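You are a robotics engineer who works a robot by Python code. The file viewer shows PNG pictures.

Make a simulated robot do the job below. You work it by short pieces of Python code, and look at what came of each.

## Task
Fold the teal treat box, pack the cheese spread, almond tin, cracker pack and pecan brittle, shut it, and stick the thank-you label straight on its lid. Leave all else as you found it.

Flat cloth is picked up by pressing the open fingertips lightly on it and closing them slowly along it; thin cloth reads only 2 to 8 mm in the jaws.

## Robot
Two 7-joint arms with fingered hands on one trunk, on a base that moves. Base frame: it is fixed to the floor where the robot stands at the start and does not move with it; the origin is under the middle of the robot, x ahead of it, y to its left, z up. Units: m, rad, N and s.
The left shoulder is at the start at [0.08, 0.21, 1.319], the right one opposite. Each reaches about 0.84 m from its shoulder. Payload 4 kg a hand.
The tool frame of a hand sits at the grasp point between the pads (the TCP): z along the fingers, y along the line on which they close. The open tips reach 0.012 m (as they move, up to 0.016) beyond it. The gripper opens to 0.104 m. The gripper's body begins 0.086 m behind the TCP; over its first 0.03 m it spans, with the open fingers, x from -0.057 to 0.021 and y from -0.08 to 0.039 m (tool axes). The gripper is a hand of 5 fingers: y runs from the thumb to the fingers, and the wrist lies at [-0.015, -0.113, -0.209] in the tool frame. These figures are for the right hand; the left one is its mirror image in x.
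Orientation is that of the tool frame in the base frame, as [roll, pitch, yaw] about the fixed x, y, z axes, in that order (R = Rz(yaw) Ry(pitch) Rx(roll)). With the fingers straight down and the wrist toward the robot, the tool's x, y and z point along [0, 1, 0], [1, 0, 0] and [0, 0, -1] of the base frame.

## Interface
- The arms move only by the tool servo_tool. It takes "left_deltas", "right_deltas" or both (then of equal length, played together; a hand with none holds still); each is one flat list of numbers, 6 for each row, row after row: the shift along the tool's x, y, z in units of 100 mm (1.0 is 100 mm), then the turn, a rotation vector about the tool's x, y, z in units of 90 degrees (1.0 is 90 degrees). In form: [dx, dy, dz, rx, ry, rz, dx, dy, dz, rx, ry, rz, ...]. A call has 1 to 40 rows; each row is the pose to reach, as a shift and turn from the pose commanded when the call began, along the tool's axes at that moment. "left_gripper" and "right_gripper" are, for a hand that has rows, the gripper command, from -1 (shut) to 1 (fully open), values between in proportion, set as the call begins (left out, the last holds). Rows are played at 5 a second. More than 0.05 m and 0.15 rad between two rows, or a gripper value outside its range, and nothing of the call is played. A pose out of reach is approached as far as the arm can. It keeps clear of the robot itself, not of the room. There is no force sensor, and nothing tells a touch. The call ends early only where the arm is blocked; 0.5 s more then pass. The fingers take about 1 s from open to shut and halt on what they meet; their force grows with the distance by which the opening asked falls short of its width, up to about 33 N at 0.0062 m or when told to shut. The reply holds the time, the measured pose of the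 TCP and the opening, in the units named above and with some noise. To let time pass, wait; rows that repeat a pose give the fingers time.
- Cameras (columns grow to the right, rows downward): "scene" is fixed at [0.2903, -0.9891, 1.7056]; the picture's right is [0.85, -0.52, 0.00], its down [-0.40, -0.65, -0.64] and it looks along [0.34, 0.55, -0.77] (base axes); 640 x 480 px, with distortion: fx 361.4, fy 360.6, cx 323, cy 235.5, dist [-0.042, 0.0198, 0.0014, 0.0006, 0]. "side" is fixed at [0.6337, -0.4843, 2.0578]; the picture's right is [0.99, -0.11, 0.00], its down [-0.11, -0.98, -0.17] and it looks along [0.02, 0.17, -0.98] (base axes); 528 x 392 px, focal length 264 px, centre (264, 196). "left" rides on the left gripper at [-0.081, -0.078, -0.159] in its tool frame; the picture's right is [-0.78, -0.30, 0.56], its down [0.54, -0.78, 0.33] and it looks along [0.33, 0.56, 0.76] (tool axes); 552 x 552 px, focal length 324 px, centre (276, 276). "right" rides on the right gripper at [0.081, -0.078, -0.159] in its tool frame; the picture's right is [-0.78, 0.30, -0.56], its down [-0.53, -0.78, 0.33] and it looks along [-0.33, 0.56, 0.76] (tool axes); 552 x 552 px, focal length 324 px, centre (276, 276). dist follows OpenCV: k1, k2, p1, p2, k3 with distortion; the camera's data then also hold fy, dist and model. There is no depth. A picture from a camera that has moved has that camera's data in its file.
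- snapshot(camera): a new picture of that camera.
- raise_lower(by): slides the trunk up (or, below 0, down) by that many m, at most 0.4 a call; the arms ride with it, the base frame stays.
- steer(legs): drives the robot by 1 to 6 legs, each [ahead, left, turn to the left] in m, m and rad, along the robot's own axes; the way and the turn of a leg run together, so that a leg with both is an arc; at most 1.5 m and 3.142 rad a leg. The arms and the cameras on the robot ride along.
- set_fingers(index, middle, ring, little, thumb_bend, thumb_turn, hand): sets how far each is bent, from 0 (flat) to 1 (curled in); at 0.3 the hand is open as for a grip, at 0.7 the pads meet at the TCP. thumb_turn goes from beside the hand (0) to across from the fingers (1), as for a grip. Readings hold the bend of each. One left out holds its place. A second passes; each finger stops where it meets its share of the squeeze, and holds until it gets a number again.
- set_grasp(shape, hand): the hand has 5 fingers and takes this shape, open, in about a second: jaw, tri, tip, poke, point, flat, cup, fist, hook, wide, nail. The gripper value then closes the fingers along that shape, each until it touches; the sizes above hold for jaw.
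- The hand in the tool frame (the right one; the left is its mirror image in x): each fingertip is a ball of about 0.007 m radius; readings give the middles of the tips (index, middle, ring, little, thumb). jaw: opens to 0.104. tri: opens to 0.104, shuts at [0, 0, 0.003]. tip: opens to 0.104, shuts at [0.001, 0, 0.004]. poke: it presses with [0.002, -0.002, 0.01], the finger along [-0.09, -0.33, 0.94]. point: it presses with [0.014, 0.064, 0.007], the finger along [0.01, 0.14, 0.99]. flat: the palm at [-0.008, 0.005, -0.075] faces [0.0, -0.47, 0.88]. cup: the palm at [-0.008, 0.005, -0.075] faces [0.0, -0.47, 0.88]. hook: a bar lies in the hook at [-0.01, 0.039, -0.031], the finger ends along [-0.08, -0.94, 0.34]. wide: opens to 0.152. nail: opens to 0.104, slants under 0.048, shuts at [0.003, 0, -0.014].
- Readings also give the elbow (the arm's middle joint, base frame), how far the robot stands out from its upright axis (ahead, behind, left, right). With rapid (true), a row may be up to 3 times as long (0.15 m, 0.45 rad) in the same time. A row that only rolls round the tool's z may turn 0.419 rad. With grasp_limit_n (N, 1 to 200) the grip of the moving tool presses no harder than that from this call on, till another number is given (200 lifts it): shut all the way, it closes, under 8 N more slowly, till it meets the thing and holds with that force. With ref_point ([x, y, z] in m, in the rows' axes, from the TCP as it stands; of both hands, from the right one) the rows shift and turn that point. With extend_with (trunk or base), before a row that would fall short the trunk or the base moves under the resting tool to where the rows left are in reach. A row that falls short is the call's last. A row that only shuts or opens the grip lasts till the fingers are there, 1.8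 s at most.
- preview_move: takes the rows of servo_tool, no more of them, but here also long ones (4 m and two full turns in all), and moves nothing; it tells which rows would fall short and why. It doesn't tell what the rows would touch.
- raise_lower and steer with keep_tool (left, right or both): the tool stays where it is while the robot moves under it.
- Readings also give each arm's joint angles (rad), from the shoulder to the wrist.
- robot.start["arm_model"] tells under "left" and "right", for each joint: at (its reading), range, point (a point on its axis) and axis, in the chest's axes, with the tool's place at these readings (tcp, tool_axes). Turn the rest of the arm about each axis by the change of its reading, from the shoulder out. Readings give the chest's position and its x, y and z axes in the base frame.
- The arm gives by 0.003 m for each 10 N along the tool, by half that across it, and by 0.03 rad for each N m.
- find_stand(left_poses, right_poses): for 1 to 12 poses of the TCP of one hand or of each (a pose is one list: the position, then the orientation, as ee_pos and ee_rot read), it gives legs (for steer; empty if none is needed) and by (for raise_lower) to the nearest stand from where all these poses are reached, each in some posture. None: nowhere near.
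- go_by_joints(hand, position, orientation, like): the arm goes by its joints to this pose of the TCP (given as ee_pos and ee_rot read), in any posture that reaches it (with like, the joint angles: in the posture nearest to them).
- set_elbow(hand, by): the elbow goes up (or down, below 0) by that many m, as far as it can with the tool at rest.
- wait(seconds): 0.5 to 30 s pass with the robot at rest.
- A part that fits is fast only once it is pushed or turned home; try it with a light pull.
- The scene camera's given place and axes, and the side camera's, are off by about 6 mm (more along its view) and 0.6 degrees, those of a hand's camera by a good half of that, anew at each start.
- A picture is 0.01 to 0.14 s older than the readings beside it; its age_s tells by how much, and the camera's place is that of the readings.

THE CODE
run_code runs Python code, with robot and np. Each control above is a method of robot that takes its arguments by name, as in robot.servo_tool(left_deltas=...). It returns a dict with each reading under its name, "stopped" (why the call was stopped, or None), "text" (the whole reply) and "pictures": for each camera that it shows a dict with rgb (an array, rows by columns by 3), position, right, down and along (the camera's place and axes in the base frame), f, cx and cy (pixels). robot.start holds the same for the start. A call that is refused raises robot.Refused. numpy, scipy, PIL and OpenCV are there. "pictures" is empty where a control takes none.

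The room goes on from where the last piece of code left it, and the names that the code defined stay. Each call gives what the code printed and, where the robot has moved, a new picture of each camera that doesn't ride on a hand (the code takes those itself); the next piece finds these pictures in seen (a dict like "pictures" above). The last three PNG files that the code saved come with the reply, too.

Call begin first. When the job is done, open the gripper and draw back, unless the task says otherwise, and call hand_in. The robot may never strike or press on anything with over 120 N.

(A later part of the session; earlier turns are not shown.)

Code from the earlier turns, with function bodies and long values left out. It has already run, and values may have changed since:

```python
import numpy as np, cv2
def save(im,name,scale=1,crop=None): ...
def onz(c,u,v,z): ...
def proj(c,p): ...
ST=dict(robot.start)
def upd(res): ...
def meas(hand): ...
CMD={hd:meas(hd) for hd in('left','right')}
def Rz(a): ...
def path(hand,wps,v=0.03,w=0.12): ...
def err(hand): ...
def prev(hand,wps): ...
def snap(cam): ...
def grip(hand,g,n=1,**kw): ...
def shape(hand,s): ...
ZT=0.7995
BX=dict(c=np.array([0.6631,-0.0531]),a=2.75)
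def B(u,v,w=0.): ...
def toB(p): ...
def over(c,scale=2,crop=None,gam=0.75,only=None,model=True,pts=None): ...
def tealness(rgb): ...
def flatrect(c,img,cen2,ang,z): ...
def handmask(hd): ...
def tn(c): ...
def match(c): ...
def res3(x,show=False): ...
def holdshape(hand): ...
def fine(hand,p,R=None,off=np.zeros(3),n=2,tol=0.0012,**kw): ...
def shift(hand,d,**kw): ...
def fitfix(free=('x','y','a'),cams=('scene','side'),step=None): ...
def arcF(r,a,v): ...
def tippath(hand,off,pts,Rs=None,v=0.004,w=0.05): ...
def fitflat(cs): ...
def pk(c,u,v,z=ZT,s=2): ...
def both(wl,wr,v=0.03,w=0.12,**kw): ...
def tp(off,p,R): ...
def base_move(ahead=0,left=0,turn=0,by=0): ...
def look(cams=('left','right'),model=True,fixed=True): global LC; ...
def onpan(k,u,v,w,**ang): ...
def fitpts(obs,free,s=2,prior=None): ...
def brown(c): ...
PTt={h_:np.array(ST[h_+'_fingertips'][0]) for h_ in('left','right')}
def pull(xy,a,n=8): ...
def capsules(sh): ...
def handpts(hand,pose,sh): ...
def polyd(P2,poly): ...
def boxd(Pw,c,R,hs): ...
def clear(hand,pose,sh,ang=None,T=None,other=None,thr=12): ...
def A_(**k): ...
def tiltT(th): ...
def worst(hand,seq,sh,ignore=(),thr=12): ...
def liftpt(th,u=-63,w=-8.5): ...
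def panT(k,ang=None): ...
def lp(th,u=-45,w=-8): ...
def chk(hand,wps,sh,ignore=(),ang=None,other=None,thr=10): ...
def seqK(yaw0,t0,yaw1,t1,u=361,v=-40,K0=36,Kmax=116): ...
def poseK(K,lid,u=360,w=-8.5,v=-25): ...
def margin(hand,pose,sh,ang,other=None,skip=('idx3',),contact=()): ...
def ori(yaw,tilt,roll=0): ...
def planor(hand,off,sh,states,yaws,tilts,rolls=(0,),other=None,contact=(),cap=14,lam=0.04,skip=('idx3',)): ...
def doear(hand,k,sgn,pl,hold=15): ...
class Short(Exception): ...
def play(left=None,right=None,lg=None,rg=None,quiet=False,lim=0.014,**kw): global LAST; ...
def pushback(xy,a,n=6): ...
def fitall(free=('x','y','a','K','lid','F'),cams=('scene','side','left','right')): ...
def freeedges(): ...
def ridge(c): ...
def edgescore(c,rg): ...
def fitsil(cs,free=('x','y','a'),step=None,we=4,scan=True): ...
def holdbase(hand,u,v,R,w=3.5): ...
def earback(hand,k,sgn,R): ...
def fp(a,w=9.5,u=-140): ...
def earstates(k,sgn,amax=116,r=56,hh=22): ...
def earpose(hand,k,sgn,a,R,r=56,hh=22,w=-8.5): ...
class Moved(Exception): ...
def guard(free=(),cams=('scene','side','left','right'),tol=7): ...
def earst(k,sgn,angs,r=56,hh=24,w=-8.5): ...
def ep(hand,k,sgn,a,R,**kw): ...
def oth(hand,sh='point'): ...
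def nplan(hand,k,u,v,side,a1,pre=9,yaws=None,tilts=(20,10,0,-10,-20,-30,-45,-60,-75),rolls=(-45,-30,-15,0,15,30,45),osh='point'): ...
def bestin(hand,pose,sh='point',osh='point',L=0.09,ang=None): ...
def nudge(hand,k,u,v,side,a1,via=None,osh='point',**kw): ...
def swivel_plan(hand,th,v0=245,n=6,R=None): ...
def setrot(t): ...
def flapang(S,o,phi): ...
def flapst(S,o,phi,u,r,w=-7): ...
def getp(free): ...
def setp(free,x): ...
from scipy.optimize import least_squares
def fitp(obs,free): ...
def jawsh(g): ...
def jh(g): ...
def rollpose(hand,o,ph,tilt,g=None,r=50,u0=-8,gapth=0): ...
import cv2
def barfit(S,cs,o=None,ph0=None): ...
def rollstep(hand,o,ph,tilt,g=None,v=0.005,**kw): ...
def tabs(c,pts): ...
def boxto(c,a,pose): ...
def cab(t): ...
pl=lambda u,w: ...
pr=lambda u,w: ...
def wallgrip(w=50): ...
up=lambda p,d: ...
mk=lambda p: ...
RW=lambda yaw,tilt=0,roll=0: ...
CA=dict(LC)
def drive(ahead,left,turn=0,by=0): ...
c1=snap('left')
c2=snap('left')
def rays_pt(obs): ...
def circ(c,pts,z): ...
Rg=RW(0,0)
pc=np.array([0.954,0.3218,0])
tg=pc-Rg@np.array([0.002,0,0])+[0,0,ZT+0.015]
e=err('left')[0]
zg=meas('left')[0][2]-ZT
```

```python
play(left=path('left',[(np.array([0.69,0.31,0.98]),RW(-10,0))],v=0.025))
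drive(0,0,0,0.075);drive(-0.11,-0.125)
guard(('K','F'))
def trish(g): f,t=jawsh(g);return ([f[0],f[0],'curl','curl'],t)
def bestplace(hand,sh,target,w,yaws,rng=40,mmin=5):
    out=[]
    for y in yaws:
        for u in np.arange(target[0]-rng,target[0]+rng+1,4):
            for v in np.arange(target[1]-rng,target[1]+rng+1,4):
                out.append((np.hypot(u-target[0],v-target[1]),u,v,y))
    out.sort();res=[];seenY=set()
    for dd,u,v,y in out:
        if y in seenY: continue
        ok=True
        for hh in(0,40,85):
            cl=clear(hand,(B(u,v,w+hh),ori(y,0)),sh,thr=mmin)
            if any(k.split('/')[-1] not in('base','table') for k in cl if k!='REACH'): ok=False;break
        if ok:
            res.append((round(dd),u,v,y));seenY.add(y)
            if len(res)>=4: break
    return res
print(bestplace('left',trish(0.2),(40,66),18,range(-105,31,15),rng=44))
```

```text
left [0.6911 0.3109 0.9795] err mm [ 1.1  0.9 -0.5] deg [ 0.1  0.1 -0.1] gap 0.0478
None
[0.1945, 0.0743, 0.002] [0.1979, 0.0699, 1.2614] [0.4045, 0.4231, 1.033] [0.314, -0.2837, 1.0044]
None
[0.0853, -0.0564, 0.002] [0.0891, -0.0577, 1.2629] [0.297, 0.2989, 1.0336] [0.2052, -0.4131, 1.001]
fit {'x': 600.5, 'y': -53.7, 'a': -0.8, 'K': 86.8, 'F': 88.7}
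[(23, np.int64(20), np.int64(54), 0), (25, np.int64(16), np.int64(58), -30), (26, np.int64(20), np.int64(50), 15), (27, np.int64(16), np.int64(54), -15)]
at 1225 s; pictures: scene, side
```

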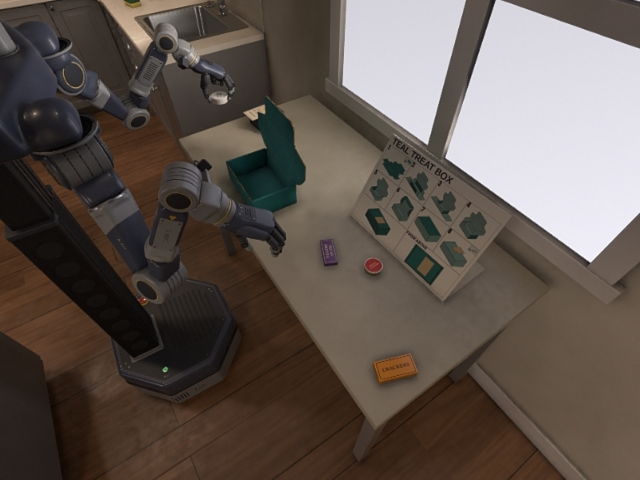

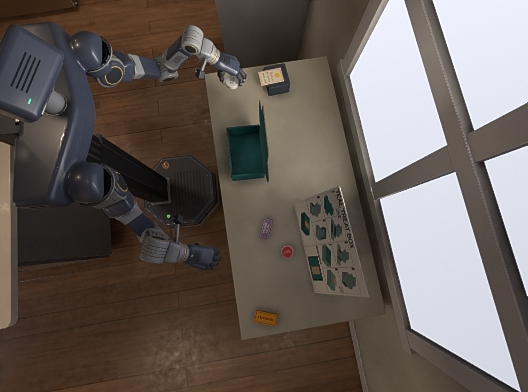

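```python
Rp=ori(-5,0);pp=B(15,51,17.5)
print(clear('left',(pp,Rp),trish(0.3),thr=10))
wl=[(B(-10,70,200),Rp),(B(15,51,110),Rp)];chk('left',wl+[(pp+[0,0,0.012],Rp)],trish(0));r=prev('left',wl+[(pp,Rp)]);assert 'short' not in r['text']
play(left=path('left',wl,v=0.025));upd(robot.wait(seconds=0.5));e=err('left')[0]
play(left=path('left',[(pp-e+[0,0,0.012],Rp)],v=0.012),quiet=True);upd(robot.wait(seconds=0.5));e=err('left')[0]
play(left=path('left',[(pp-e,Rp)],v=0.003));print(toB(meas('left')[0]))
grip('left',0.3,4);play(left=path('left',[(CMD['left'][0]+[0,0,0.03],None)],v=0.008),quiet=True);play(left=path('left',[(B(0,51,125),Rp)],v=0.02),quiet=True)
upd(robot.wait(seconds=0.5));guard(('K','F'));look(('left',))
```

```text
{'idx3/base': 3, 'mid3/base': 3, 'th3/base': 4, 'idx3/table': 6, 'mid3/table': 6, 'th3/table': 7, 'mid2/K': 8, 'mid1/K': 9, 'mid3/K': 9, 'idx2/K': 10}
chk left {}
every row is in reach
left fingertips at the last pose, as now bent (base frame): [[0.645, -0.015, 0.813], [0.648, 0.003, 0.813], [0.614, 0.023, 0.882], [0.613, 0.035, 0.887], [0.584, 0.0, 0.814]]
left [ 0.6181 -0.0043  0.9111] err mm [ 1.9 -1.4  1.6] deg [ 0.  -0.1 -0.3] gap 0.048
left [ 0.6166 -0.0023  0.8196] err mm [-0.6 -0.6  0.9] deg [ 0.  -0.2 -0.1] gap 0.0479
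[15.382  51.5617 20.1   ]
fit {'x': 604.0, 'y': -56.0, 'a': -1.5, 'K': 86.3, 'F': 89.0}
at 1237 s; pictures: scene, side, l.png, s.png
```

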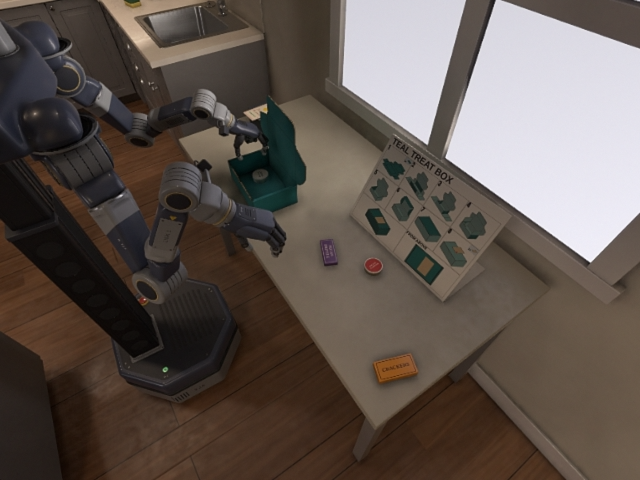

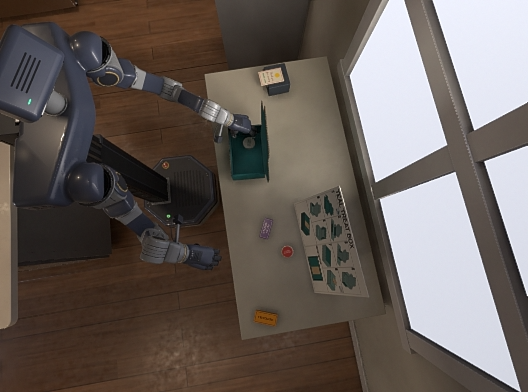

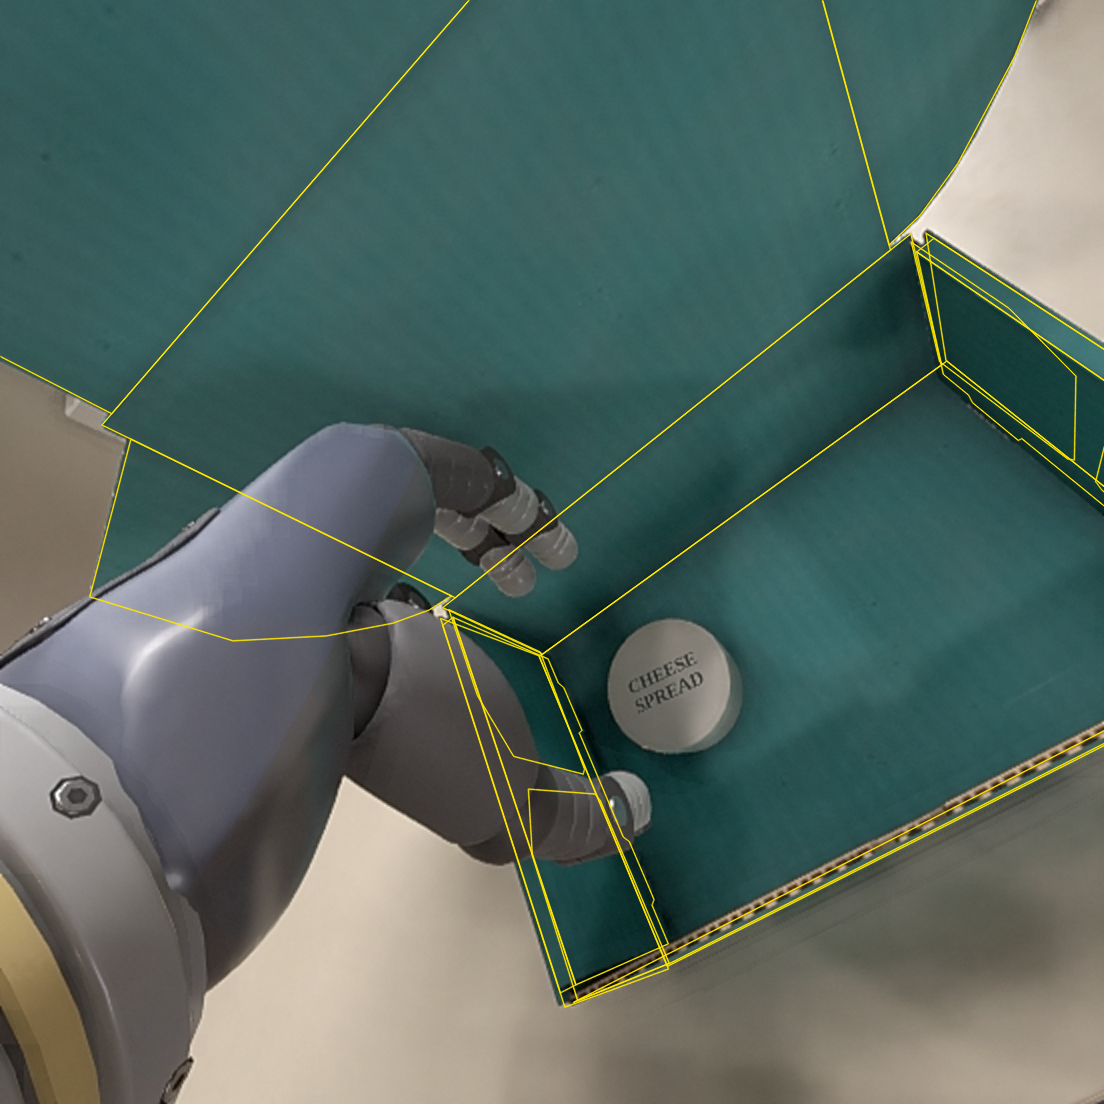

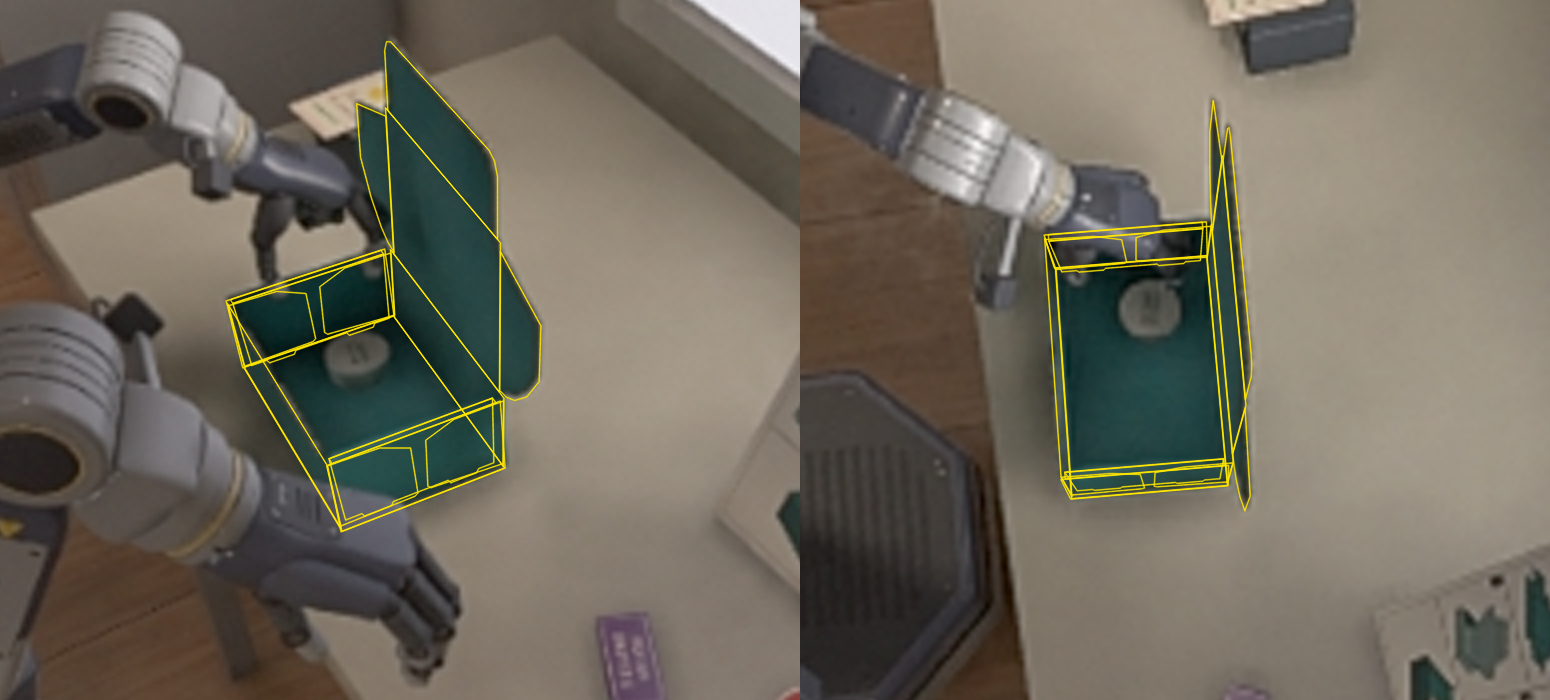

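```python
cc,rr=circ(LC['left'],[(607,686),(670,619),(733,683),(671,752),(625,638),(716,732)],ZT+0.0275);ch=toB(np.array([*cc,ZT]))[:2];print(ch,rr)
shape('left','point')
def pushplan(hand,p0,p1,r,w=14,yaws=None):
    d=(np.array(p1,float)-p0);d/=np.linalg.norm(d);a=p0-d*(r+7+9);b=np.array(p1)-d*(r+7)
    st=[(B(*a,w+50),A_()),(B(*a,w),A_()),(B(*b,w),A_())]
    pl=planor(hand,PTt[hand],'point',st,yaws or (range(-90,46,15) if hand=='left' else range(-45,91,15)),(25,15,5,-5),(-15,0,15),lam=2.0)
    R=pl[1][1];ps=[tp(PTt[hand],p,R) for p,_ in st]
    return [(ps[0][0]+[0,0,0.06],R)]+ps,d
ps,d=pushplan('left',ch,(42,65),29);chk('left',ps,'point');r=prev('left',ps);print(toB(ps[2][0]),ps[2][1])
```

```text
[14.291  55.7152] 0.029237030878212448
[((-90, 25, 0), 35), ((-90, 25, 0), 10), ((-90, 25, 0), 1)]
chk left {'th1/SL': 1, 'th1/IL': 1, 'idx3/base': 3, 'palm/lid': 3, 'th2/SL': 4, 'ring2/SL': 5, 'th2/IL': 5, 'th1/OL': 5, 'mid2/IL': 5, 'ring2/IL': 5, 'idx3/table': 6, 'ring3/SL': 6, 'mid2/SL': 6, 'mid3/IL': 6, 'ring3/IL': 6, 'lit1/K': 6, 'lit1/lid': 6, 'mid3/SL': 7, 'lit2/K': 7, 'mid2/KL': 7, 'ring2/KL': 7, 'lit2/lid': 8, 'ring3/KL': 8, 'mid3/KL': 8, 'lit2/SL': 9, 'lit2/IL': 9, 'th2/OL': 10, 'lit3/SL': 10}
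every row is in reach
left fingertips at the last pose, as now bent (base frame): [[0.612, -0.004, 0.814], [0.638, 0.039, 0.892], [0.653, 0.038, 0.897], [0.666, 0.037, 0.901], [0.609, 0.013, 0.851]]
[-14.6773  98.2555  40.9452] [[ 0.9997 -0.0239  0.0111]
 [-0.0263 -0.906   0.4225]
 [ 0.     -0.4226 -0.9063]]
at 1238 s; pictures: scene, side
```

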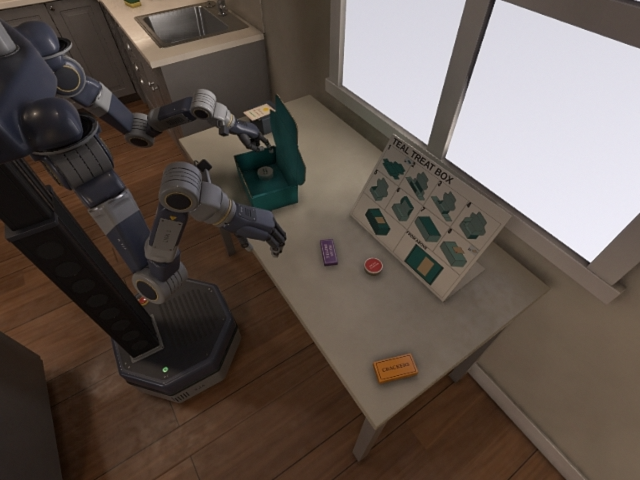

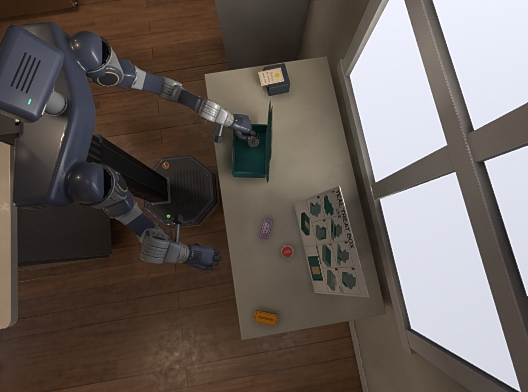

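```python
play(left=path('left',[(CMD['left'][0]+[-0.05,0.0,0.02],None)],v=0.015),quiet=True);upd(robot.wait(seconds=0.5))
BX['c']=BX['c']+[0.02,0];fitall(('x','y','a'));fitall(('x','y','a','K','lid','F'));look(('left',))
```

```text
fit {'x': 621.3, 'y': -48.9, 'a': -7.7}
fit {'x': 621.6, 'y': -49.2, 'a': -7.7, 'K': 85.4, 'lid': 1.5, 'F': 88.4}
at 1240 s; pictures: scene, side, l.png, s.png
```

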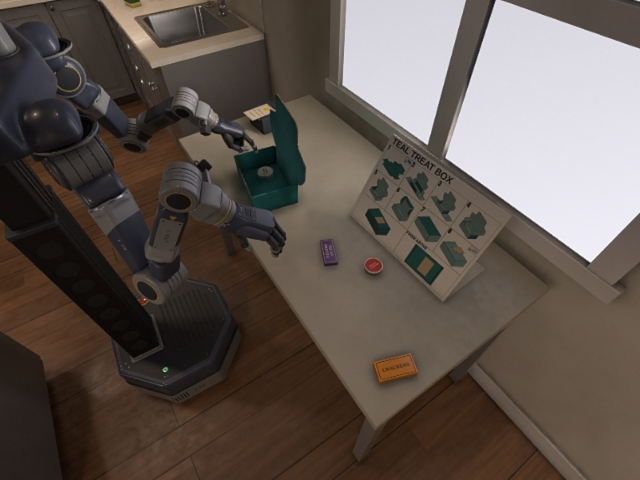

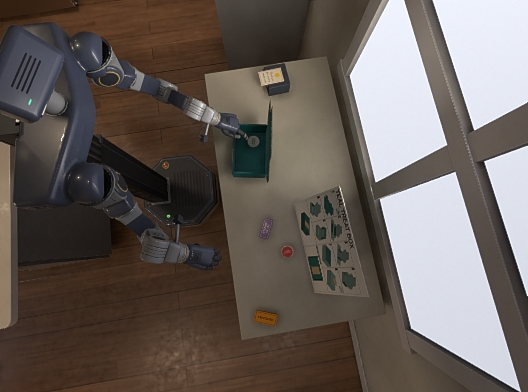

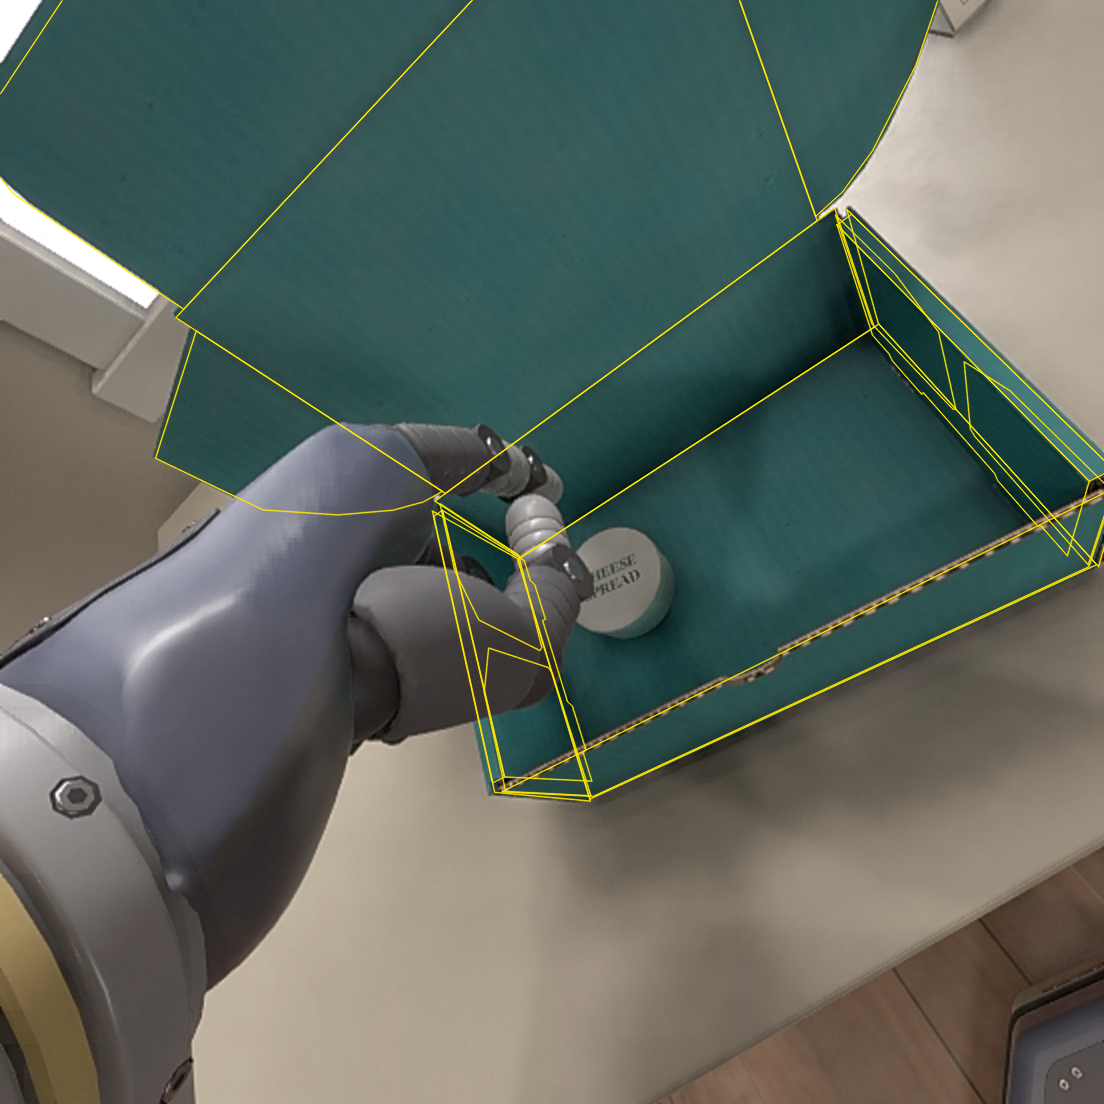

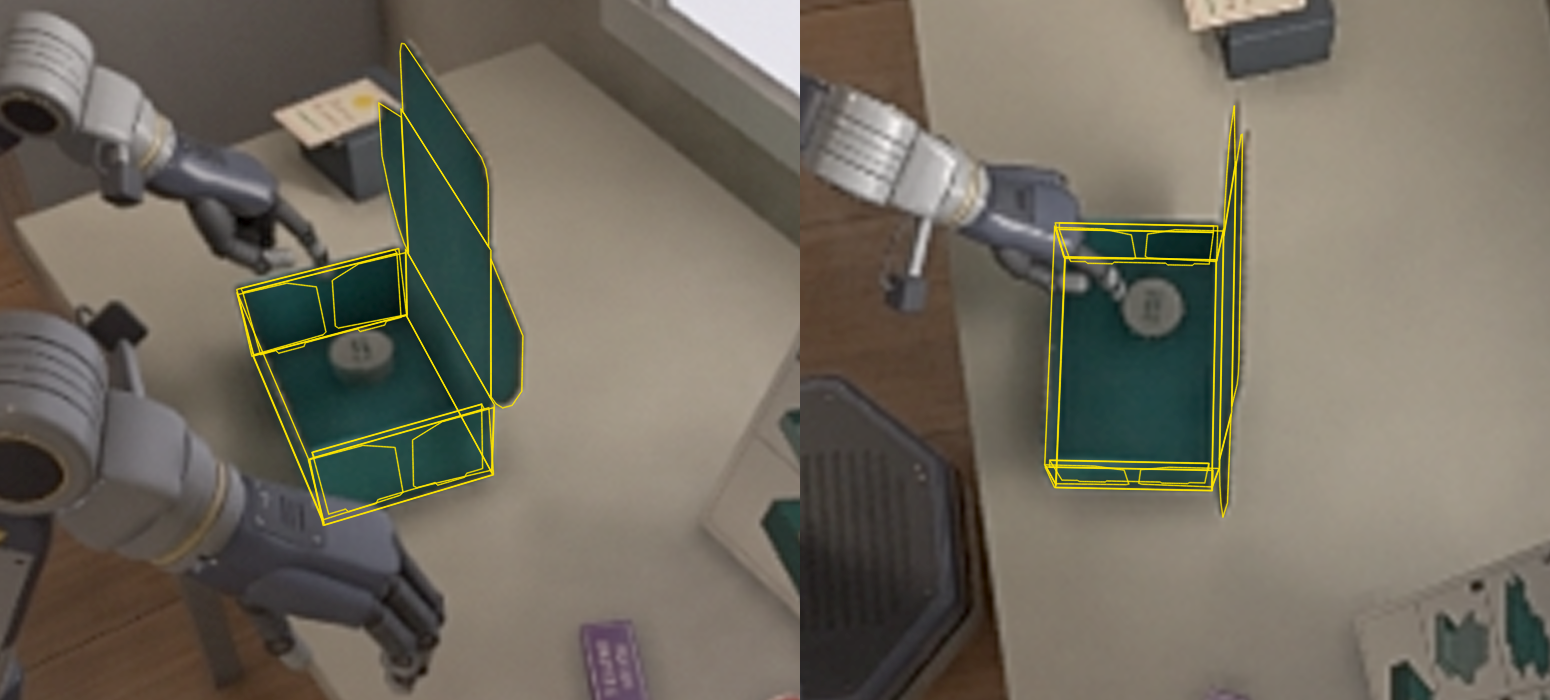

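```python
PARKL=(np.array([0.45,0.16,1.06]),RW(10,0))
play(left=path('left',[(CMD['left'][0]+[-0.04,0.03,0.06],None),PARKL]),quiet=True)
drive(0,-0.2)
wr=[(np.array([0.60,-0.60,0.99]),RW(-10,0))];chk('right',wr,'jaw');play(right=path('right',wr),rg=1);upd(robot.wait(seconds=0.5));c1=snap('right')
wr=[(np.array([0.53,-0.80,0.97]),RW(-45,0))];r=prev('right',wr);play(right=path('right',wr));upd(robot.wait(seconds=0.5));c2=snap('right')
save(over(c1,2,model=False),'a.png');save(over(c2,2,model=False),'r.png')
```

```text
None
[0.086, -0.2589, 0.004] [0.0895, -0.2606, 1.2611] [0.255, 0.1493, 1.0528] [0.2082, -0.6148, 0.9977]
chk right {}
right [ 0.6021 -0.5983  0.9901] err mm [2.1 1.7 0.1] deg [ 0.1 -0.  -0. ] gap 0.0986
every row is in reach
right fingertips at the last pose, as now bent (base frame): [[0.576, -0.836, 0.967], [0.565, -0.849, 0.966], [0.554, -0.861, 0.97], [0.539, -0.868, 0.987], [0.489, -0.758, 0.968]]
right [ 0.529  -0.7986  0.9705] err mm [-1.   1.4  0.5] deg [-0.1  0.2 -0.2] gap 0.0986
at 1250 s; pictures: scene, side, a.png, r.png
```

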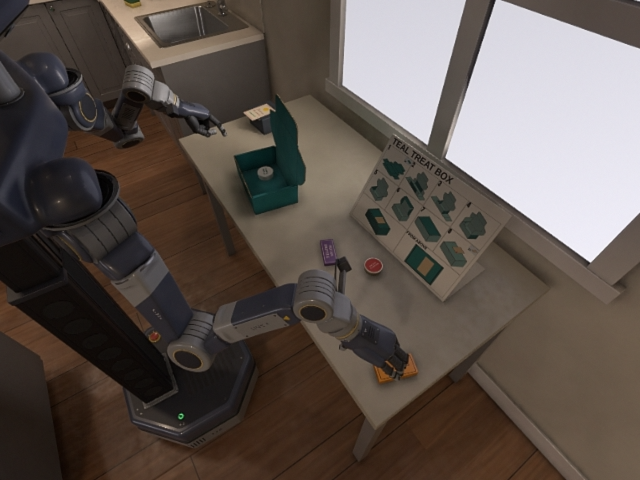

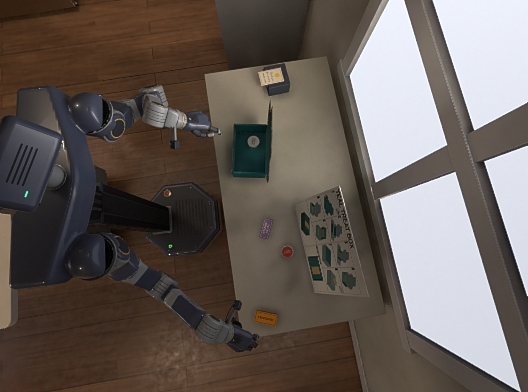

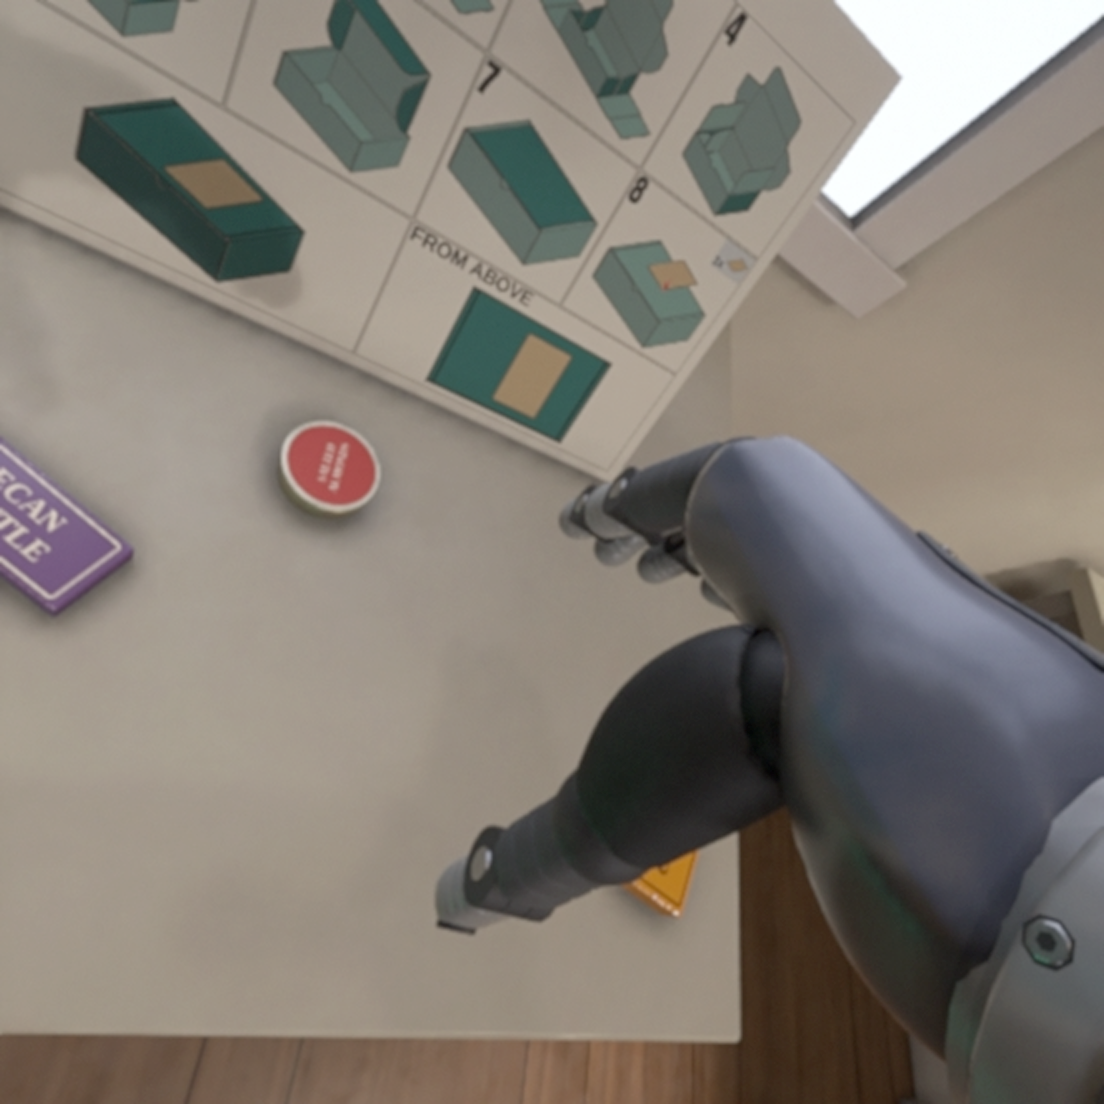

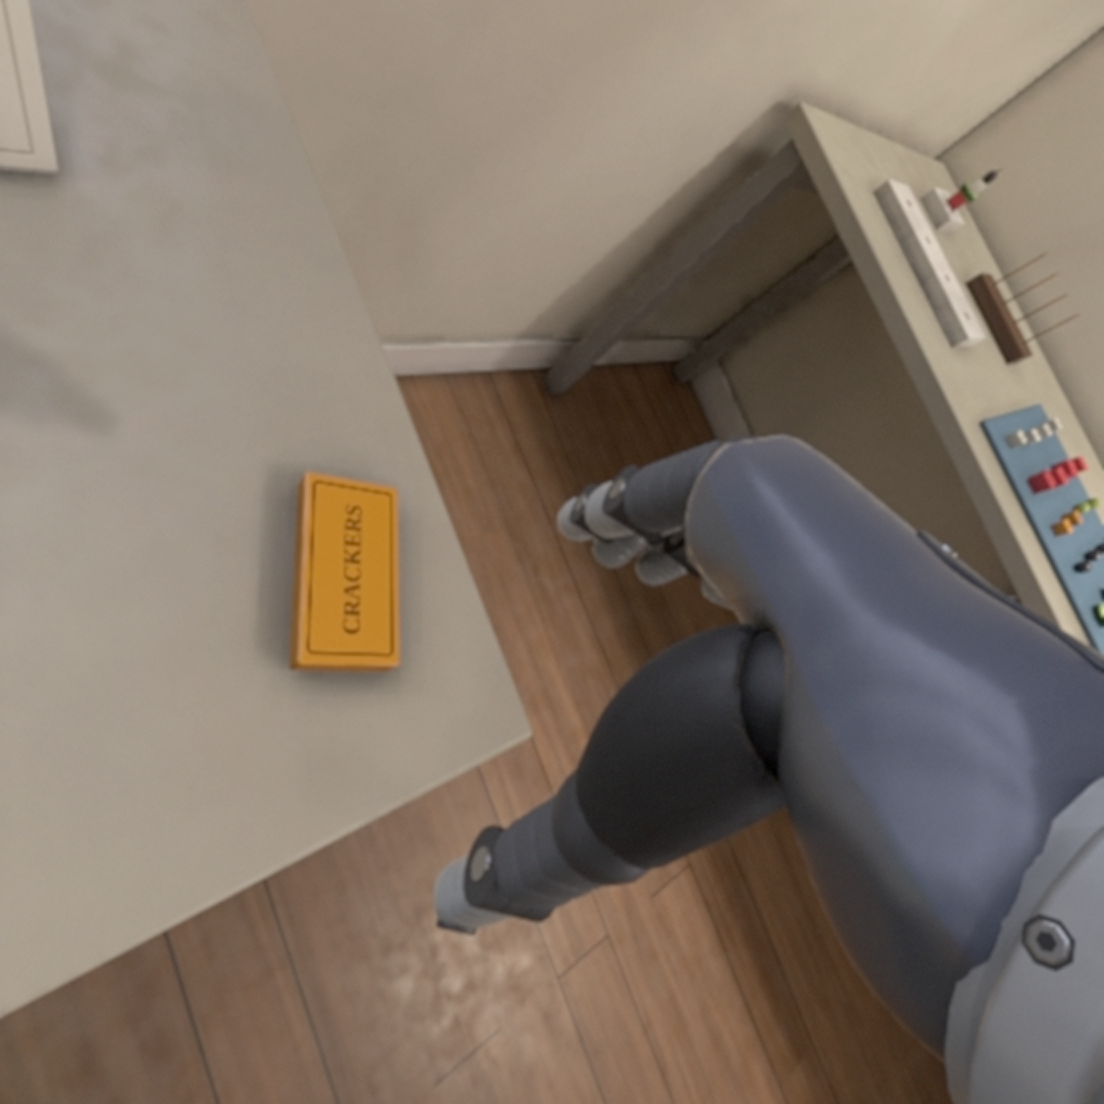

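```python
cs_,cd_=snap('scene'),snap('side')
def cmask(c,kind):
    h=cv2.cvtColor(c['rgb'],cv2.COLOR_RGB2HSV).astype(int);H,S,V=h[...,0],h[...,1],h[...,2]
    if kind=='orange': m=(H>=8)&(H<=25)&(S>150)&(V>90)
    if kind=='purple': m=(H>=125)&(H<=165)&(S>45)
    if kind=='red': m=((H<6)|(H>172))&(S>110)&(V>90)
    return m.astype(np.uint8)
def boxpts(x):
    cx,cy,a,L,W,H=x[:6];z0=ZT+(x[6]/1000 if len(x)>6 else 0)
    return np.array([np.array([cx/1000,cy/1000,z0])+Rz(a)@np.array([i*L/2,j*W/2,k*H])/1000 for i in(-1,1) for j in(-1,1) for k in(0,1)])
def discpts(x): return np.array([[x[0]/1000+x[2]/1000*np.cos(t),x[1]/1000+x[2]/1000*np.sin(t),ZT+x[3]/1000] for t in np.linspace(0,2*np.pi,24,endpoint=False)])
def fitobj(cs,kind,fn,x0,st,show=None):
    data=[]
    for c in cs:
        q=proj(c,fn(x0));lo=np.maximum(q.min(0)-14,0).astype(int);hi=(q.max(0)+14).astype(int)
        m=cmask(c,kind)[lo[1]:hi[1],lo[0]:hi[0]];n,lab,stt,_=cv2.connectedComponentsWithStats(cv2.morphologyEx(m,cv2.MORPH_CLOSE,np.ones((3,3),np.uint8)))
        m=(lab==1+np.argmax(stt[1:,4])).astype(np.uint8);hull=cv2.convexHull(cv2.findNonZero(m))[:,0]+lo
        D=np.array([[np.cos(t),np.sin(t)] for t in np.linspace(0,2*np.pi,32,endpoint=False)]);data.append((c,D,(hull@D.T).max(0)+0.4))
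    def f(x): return np.concatenate([((proj(c,fn(x))@D.T).max(0)-s)*(1 if c['rgb'].shape[0]==552 else 0.6) for c,D,s in data])
    s=least_squares(f,x0,loss='soft_l1',x_scale=st);print(kind,np.round(s.x,1),'rms',np.round(np.sqrt(np.mean(s.fun**2)),2));return s.x
CR=fitobj([c2,cd_],'orange',boxpts,[600,-810,-15,95,52,20],[1]*6)
PBR=fitobj([CA['right'],cs_,cd_],'purple',boxpts,[650,-410,70,98,42,14],[1]*6)
TIN=fitobj([c1,cs_,cd_],'red',discpts,[730,-520,22,20],[1]*4)
for z in(0.815,0.82,0.825): print(z,circ(c1,[(281,461),(326,421),(381,471),(337,513),(293,432),(370,500)],z))
print([onz(c2,u/2,v/2,ZT+CR[5]/1000) for u,v in((305,473),(397,487),(399,665),(297,664))])
```

```text
orange [ 609.1 -814.8  -17.    96.1   46.5   15.7] rms 0.45
purple [ 653.9 -421.1   66.7   90.6   34.3   14.3] rms 0.54
red [ 740.2 -538.3   23.4   17.9] rms 0.97
0.815 (array([ 0.741 , -0.5398]), np.float64(0.02783365073735572))
0.82 (array([ 0.738 , -0.5393]), np.float64(0.027413420251883824))
0.825 (array([ 0.735 , -0.5388]), np.float64(0.026993189766385067))
[array([ 0.6623, -0.8059,  0.8152]), array([ 0.6488, -0.853 ,  0.8152]), array([ 0.5547, -0.823 ,  0.8152]), array([ 0.5691, -0.7761,  0.8152])]
at 1250 s; pictures: none, as the robot has not moved
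```

```python
ITEMS={'cheese':dict(c=np.array([14.3,55.7]),r=29,h=25)}
def itemd(Pb,it,c=None):
    c=it['c'] if c is None else c;dz=np.maximum(Pb[:,2]-(3+it.get('z0',0)+it['h']),0);q=Pb[:,:2]-c
    if 'r' in it: dh=np.linalg.norm(q,axis=1)-it['r']
    else:
        q=np.abs(q@Rz(it['a'])[:2,:2])-np.array([it['L'],it['W']])/2;dh=np.linalg.norm(np.maximum(q,0),axis=1)+np.minimum(q.max(1),0)
    return np.where(dz>0,np.hypot(np.maximum(dh,0),dz),dh)
def itemclear(hand,pose,sh,names=None,cs=None):
    N,Pw,Pr,_=handpts(hand,pose,sh);Pb=(Pw-np.array([*BX['c'],ZT]))@Rz(BX['a'])*1000;o={}
    for k in names or ITEMS:
        dd=itemd(Pb,ITEMS[k],(cs or {}).get(k))-Pr;o[k]=(round(float(dd.min()),1),str(N[dd.argmin()]))
    return o
def pushplan(hand,name,p1,w=13,yaws=None,tilts=(45,35,25,15,5)):
    it=ITEMS[name];p0=it['c'];d=np.array(p1,float)-p0;d/=np.linalg.norm(d);best=[]
    for y in yaws or (range(-90,61,15) if hand=='left' else range(-60,91,15)):
        for t in tilts:
            for ro in(-15,0,15):
                R=ori(y,t,ro);s=110
                while s>0 and itemclear(hand,tp(PTt[hand],B(*(p0-d*s),w),R),'point',[name])[name][0]>3: s-=3
                ic=itemclear(hand,tp(PTt[hand],B(*(p0-d*s),w),R),'point',[name])[name];s-=ic[0]
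                if not ic[1].startswith('idx'): continue
                ps=[tp(PTt[hand],B(*q,ww),R) for q,ww in((p0-d*(s+8),w+50),(p0-d*(s+8),w),(np.array(p1)-d*s,w))]
                m=min(margin(hand,p,'point',None) for p in ps)
                for k in ITEMS:
                    if k!=name: m=min([m]+[itemclear(hand,p,'point',[k])[k][0]+4 for p in ps])
                best.append((min(m,14)-0.02*abs(ro)-0.05*t-0.02*abs(y),m,(y,t,ro),s,ps))
    b=max(best,key=lambda x:x[0]);print('push',b[1:4]);ps=b[4];return [(ps[0][0]+[0,0,0.06],ps[0][1])]+ps,d
def dopush(hand,ps,d):
    play(**{hand:path(hand,ps[:2])},quiet=True);upd(robot.wait(seconds=0.5));e=err(hand)[0]
    ps=[(p-e,R) for p,R in ps];play(**{hand:path(hand,ps[2:3],v=0.01)},quiet=True);play(**{hand:path(hand,ps[3:],v=0.004)})
    dw=Rz(BX['a'])@np.array([*d,0]);play(**{hand:path(hand,[(ps[3][0]-0.008*dw,None),(ps[3][0]-0.008*dw+[0,0,0.04],None),(ps[3][0]-0.025*dw+[0,0,0.12],None)],v=0.012)},quiet=True);upd(robot.wait(seconds=0.5))
guard(('K','F'));ps,d=pushplan('left','cheese',(43,66));chk('left',ps,'point');r=prev('left',ps)
```

```text
fit {'x': 621.8, 'y': -49.7, 'a': -7.8, 'K': 85.3, 'F': 87.7}
push (np.float64(11.975023206164256), (-90, 45, 15), 36.9)
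chk left {'REACH': 0.193, 'idx3/base': 2, 'idx3/table': 5, 'idx2/base': 9}
every row is in reach
left fingertips at the last pose, as now bent (base frame): [[0.638, 0.002, 0.812], [0.639, 0.011, 0.905], [0.652, 0.006, 0.914], [0.662, 0.003, 0.921], [0.624, 0.007, 0.851]]
at 1250 s; pictures: scene, side
```

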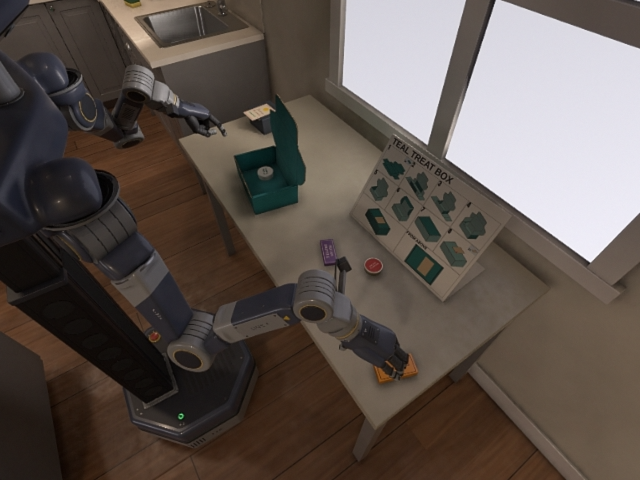

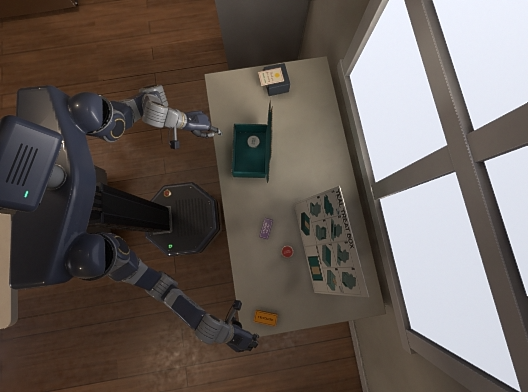

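```python
dopush('left',ps,d);guard(('K','F'));look(('left',))
```

```text
left [0.6455 0.0445 0.8596] err mm [ 2.7  0.1 -0.8] deg [-0.3  0.2  0.1] gap 0.0
fit {'x': 620.4, 'y': -48.0, 'a': -8.0, 'K': 85.1, 'F': 88.2}
at 1262 s; pictures: scene, side, l.png, s.png
```

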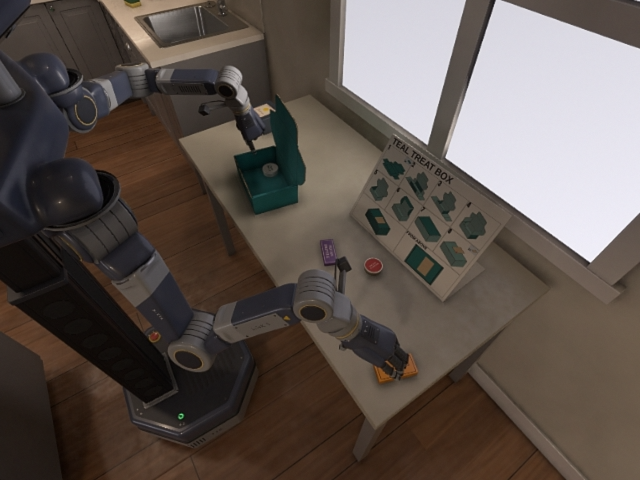

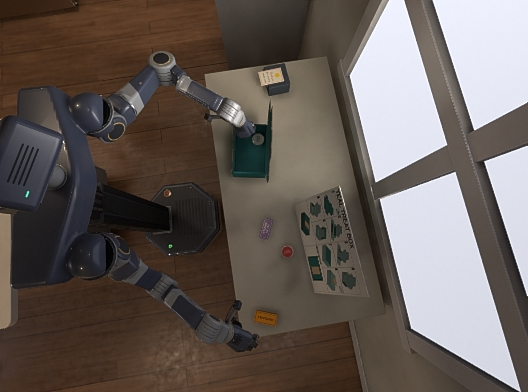

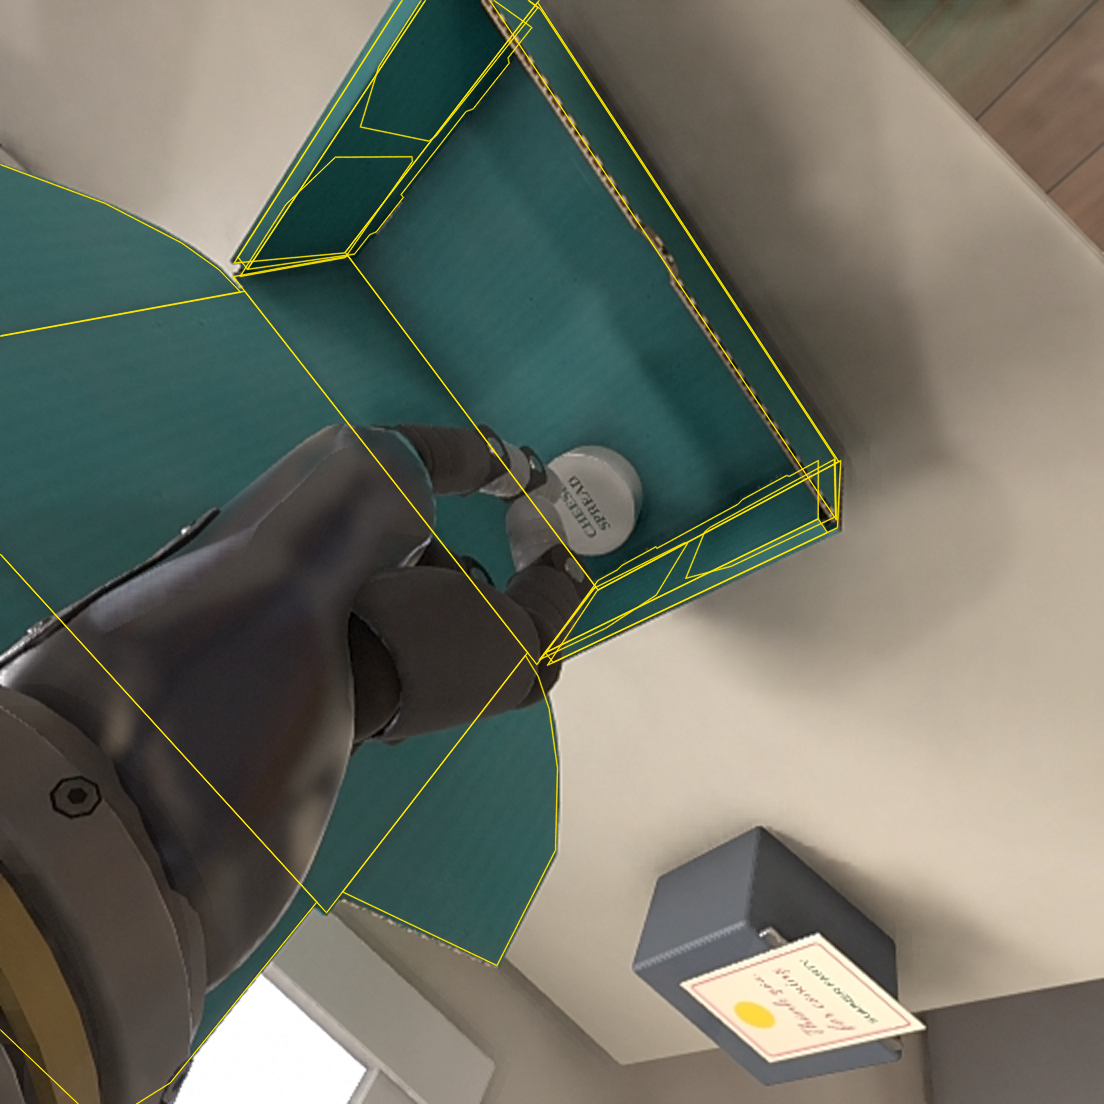

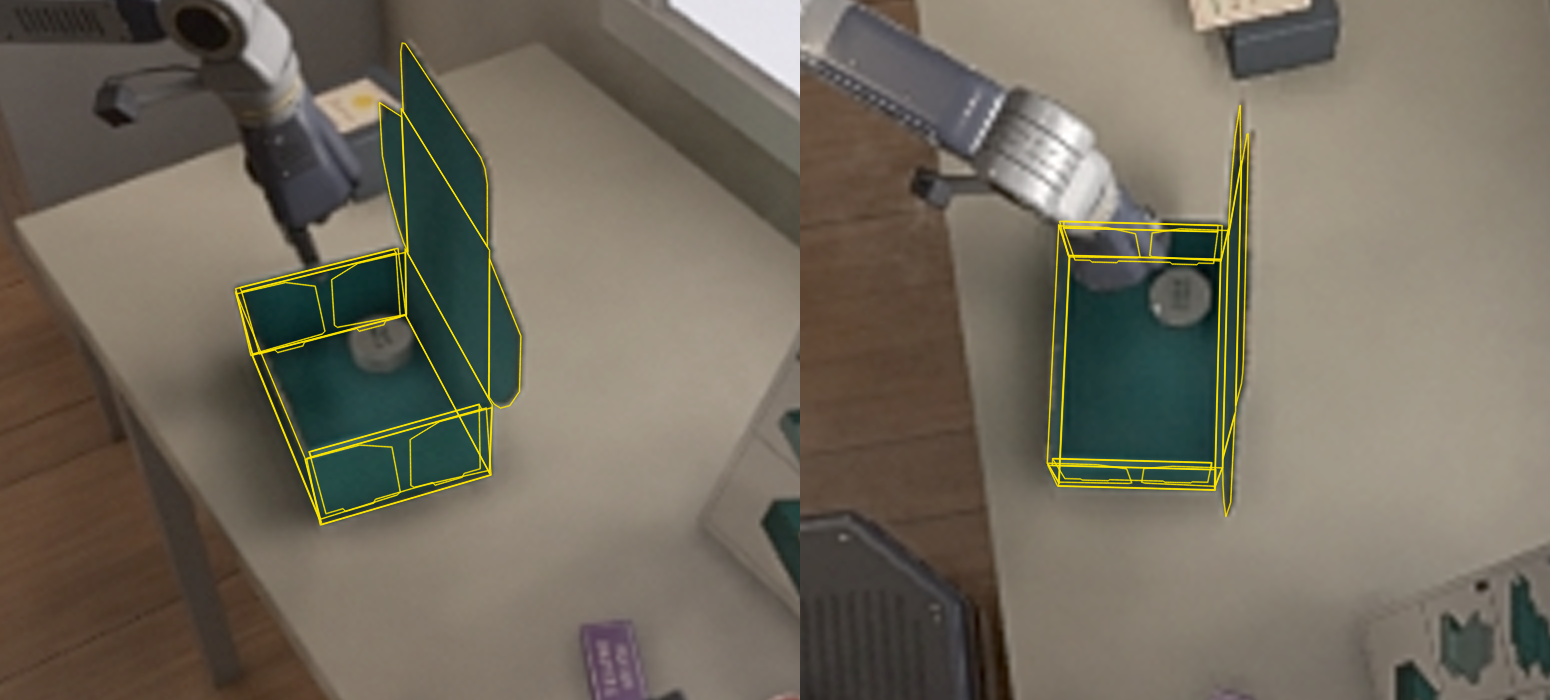

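```python
cc,rr=circ(LC['left'],[(590,455),(636,505),(590,556),(621,468),(622,541)],ZT+0.0275);ITEMS['cheese']['c']=toB(np.array([*cc,ZT]))[:2];print(ITEMS,rr)
wl=[(np.array([0.52,0.10,1.02]),RW(-60,15)),(np.array([0.46,0.16,1.0]),RW(-10,-10))];chk('left',wl,'point');r=prev('left',wl);play(left=path('left',wl),quiet=True)
shape('right','tri');grip('right',0.55,2)
pt=np.array([0.7395,-0.5393,ZT+0.0135])
for y in(-60,-45,-30,0,20): print(y,clear('right',(pt,RW(y)),trish(0.55),thr=45))
```

```text
{'cheese': {'c': array([35.3659, 67.0882]), 'r': 29, 'h': 25}} 0.02928049217543631
chk left {}
every row is in reach
left fingertips at the last pose, as now bent (base frame): [[0.52, 0.136, 1.01], [0.446, 0.173, 1.054], [0.446, 0.188, 1.059], [0.446, 0.2, 1.063], [0.483, 0.138, 1.031]]
-60 {'idx3/table': 3, 'th3/table': 3, 'mid3/table': 3, 'mid2/table': 13, 'idx2/table': 13, 'th2/table': 19, 'mid1/table': 35, 'idx1/table': 35, 'ring1/table': 41, 'idx3/card': 41, 'ring2/table': 42, 'idx2/card': 42, 'ring3/table': 43}
-45 {'idx3/table': 3, 'th3/table': 3, 'mid3/table': 3, 'mid2/table': 13, 'idx2/table': 13, 'th2/table': 19, 'idx3/card': 32, 'idx2/card': 32, 'mid1/table': 35, 'idx1/table': 35, 'ring1/table': 41, 'ring2/table': 42, 'ring3/table': 43, 'mid2/card': 44, 'idx1/card': 44, 'mid3/card': 44}
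-30 {'idx3/table': 3, 'th3/table': 3, 'mid3/table': 3, 'mid2/table': 13, 'idx2/table': 13, 'th2/table': 19, 'idx3/card': 25, 'idx2/card': 26, 'mid2/card': 34, 'mid3/card': 34, 'mid1/table': 35, 'idx1/table': 35, 'idx1/card': 38, 'ring1/table': 41, 'ring2/table': 42, 'ring3/table': 43}
0 {'idx3/table': 3, 'th3/table': 3, 'mid3/table': 3, 'mid2/table': 13, 'idx2/table': 13, 'th2/table': 19, 'idx3/card': 19, 'idx2/card': 21, 'mid3/card': 21, 'mid2/card': 22, 'idx1/card': 34, 'mid1/table': 35, 'idx1/table': 35, 'mid1/card': 35, 'ring1/table': 41, 'ring2/table': 42, 'ring3/table': 43}
20 {'idx3/table': 3, 'th3/table': 3, 'mid3/table': 3, 'mid2/table': 13, 'idx2/table': 13, 'th2/table': 19, 'mid3/card': 19, 'mid2/card': 20, 'idx3/card': 23, 'idx2/card': 24, 'mid1/card': 33, 'mid1/table': 35, 'idx1/table': 35, 'idx1/card': 37, 'ring1/table': 41, 'ring2/table': 42, 'ring3/table': 43}
at 1269 s; pictures: scene, side
```

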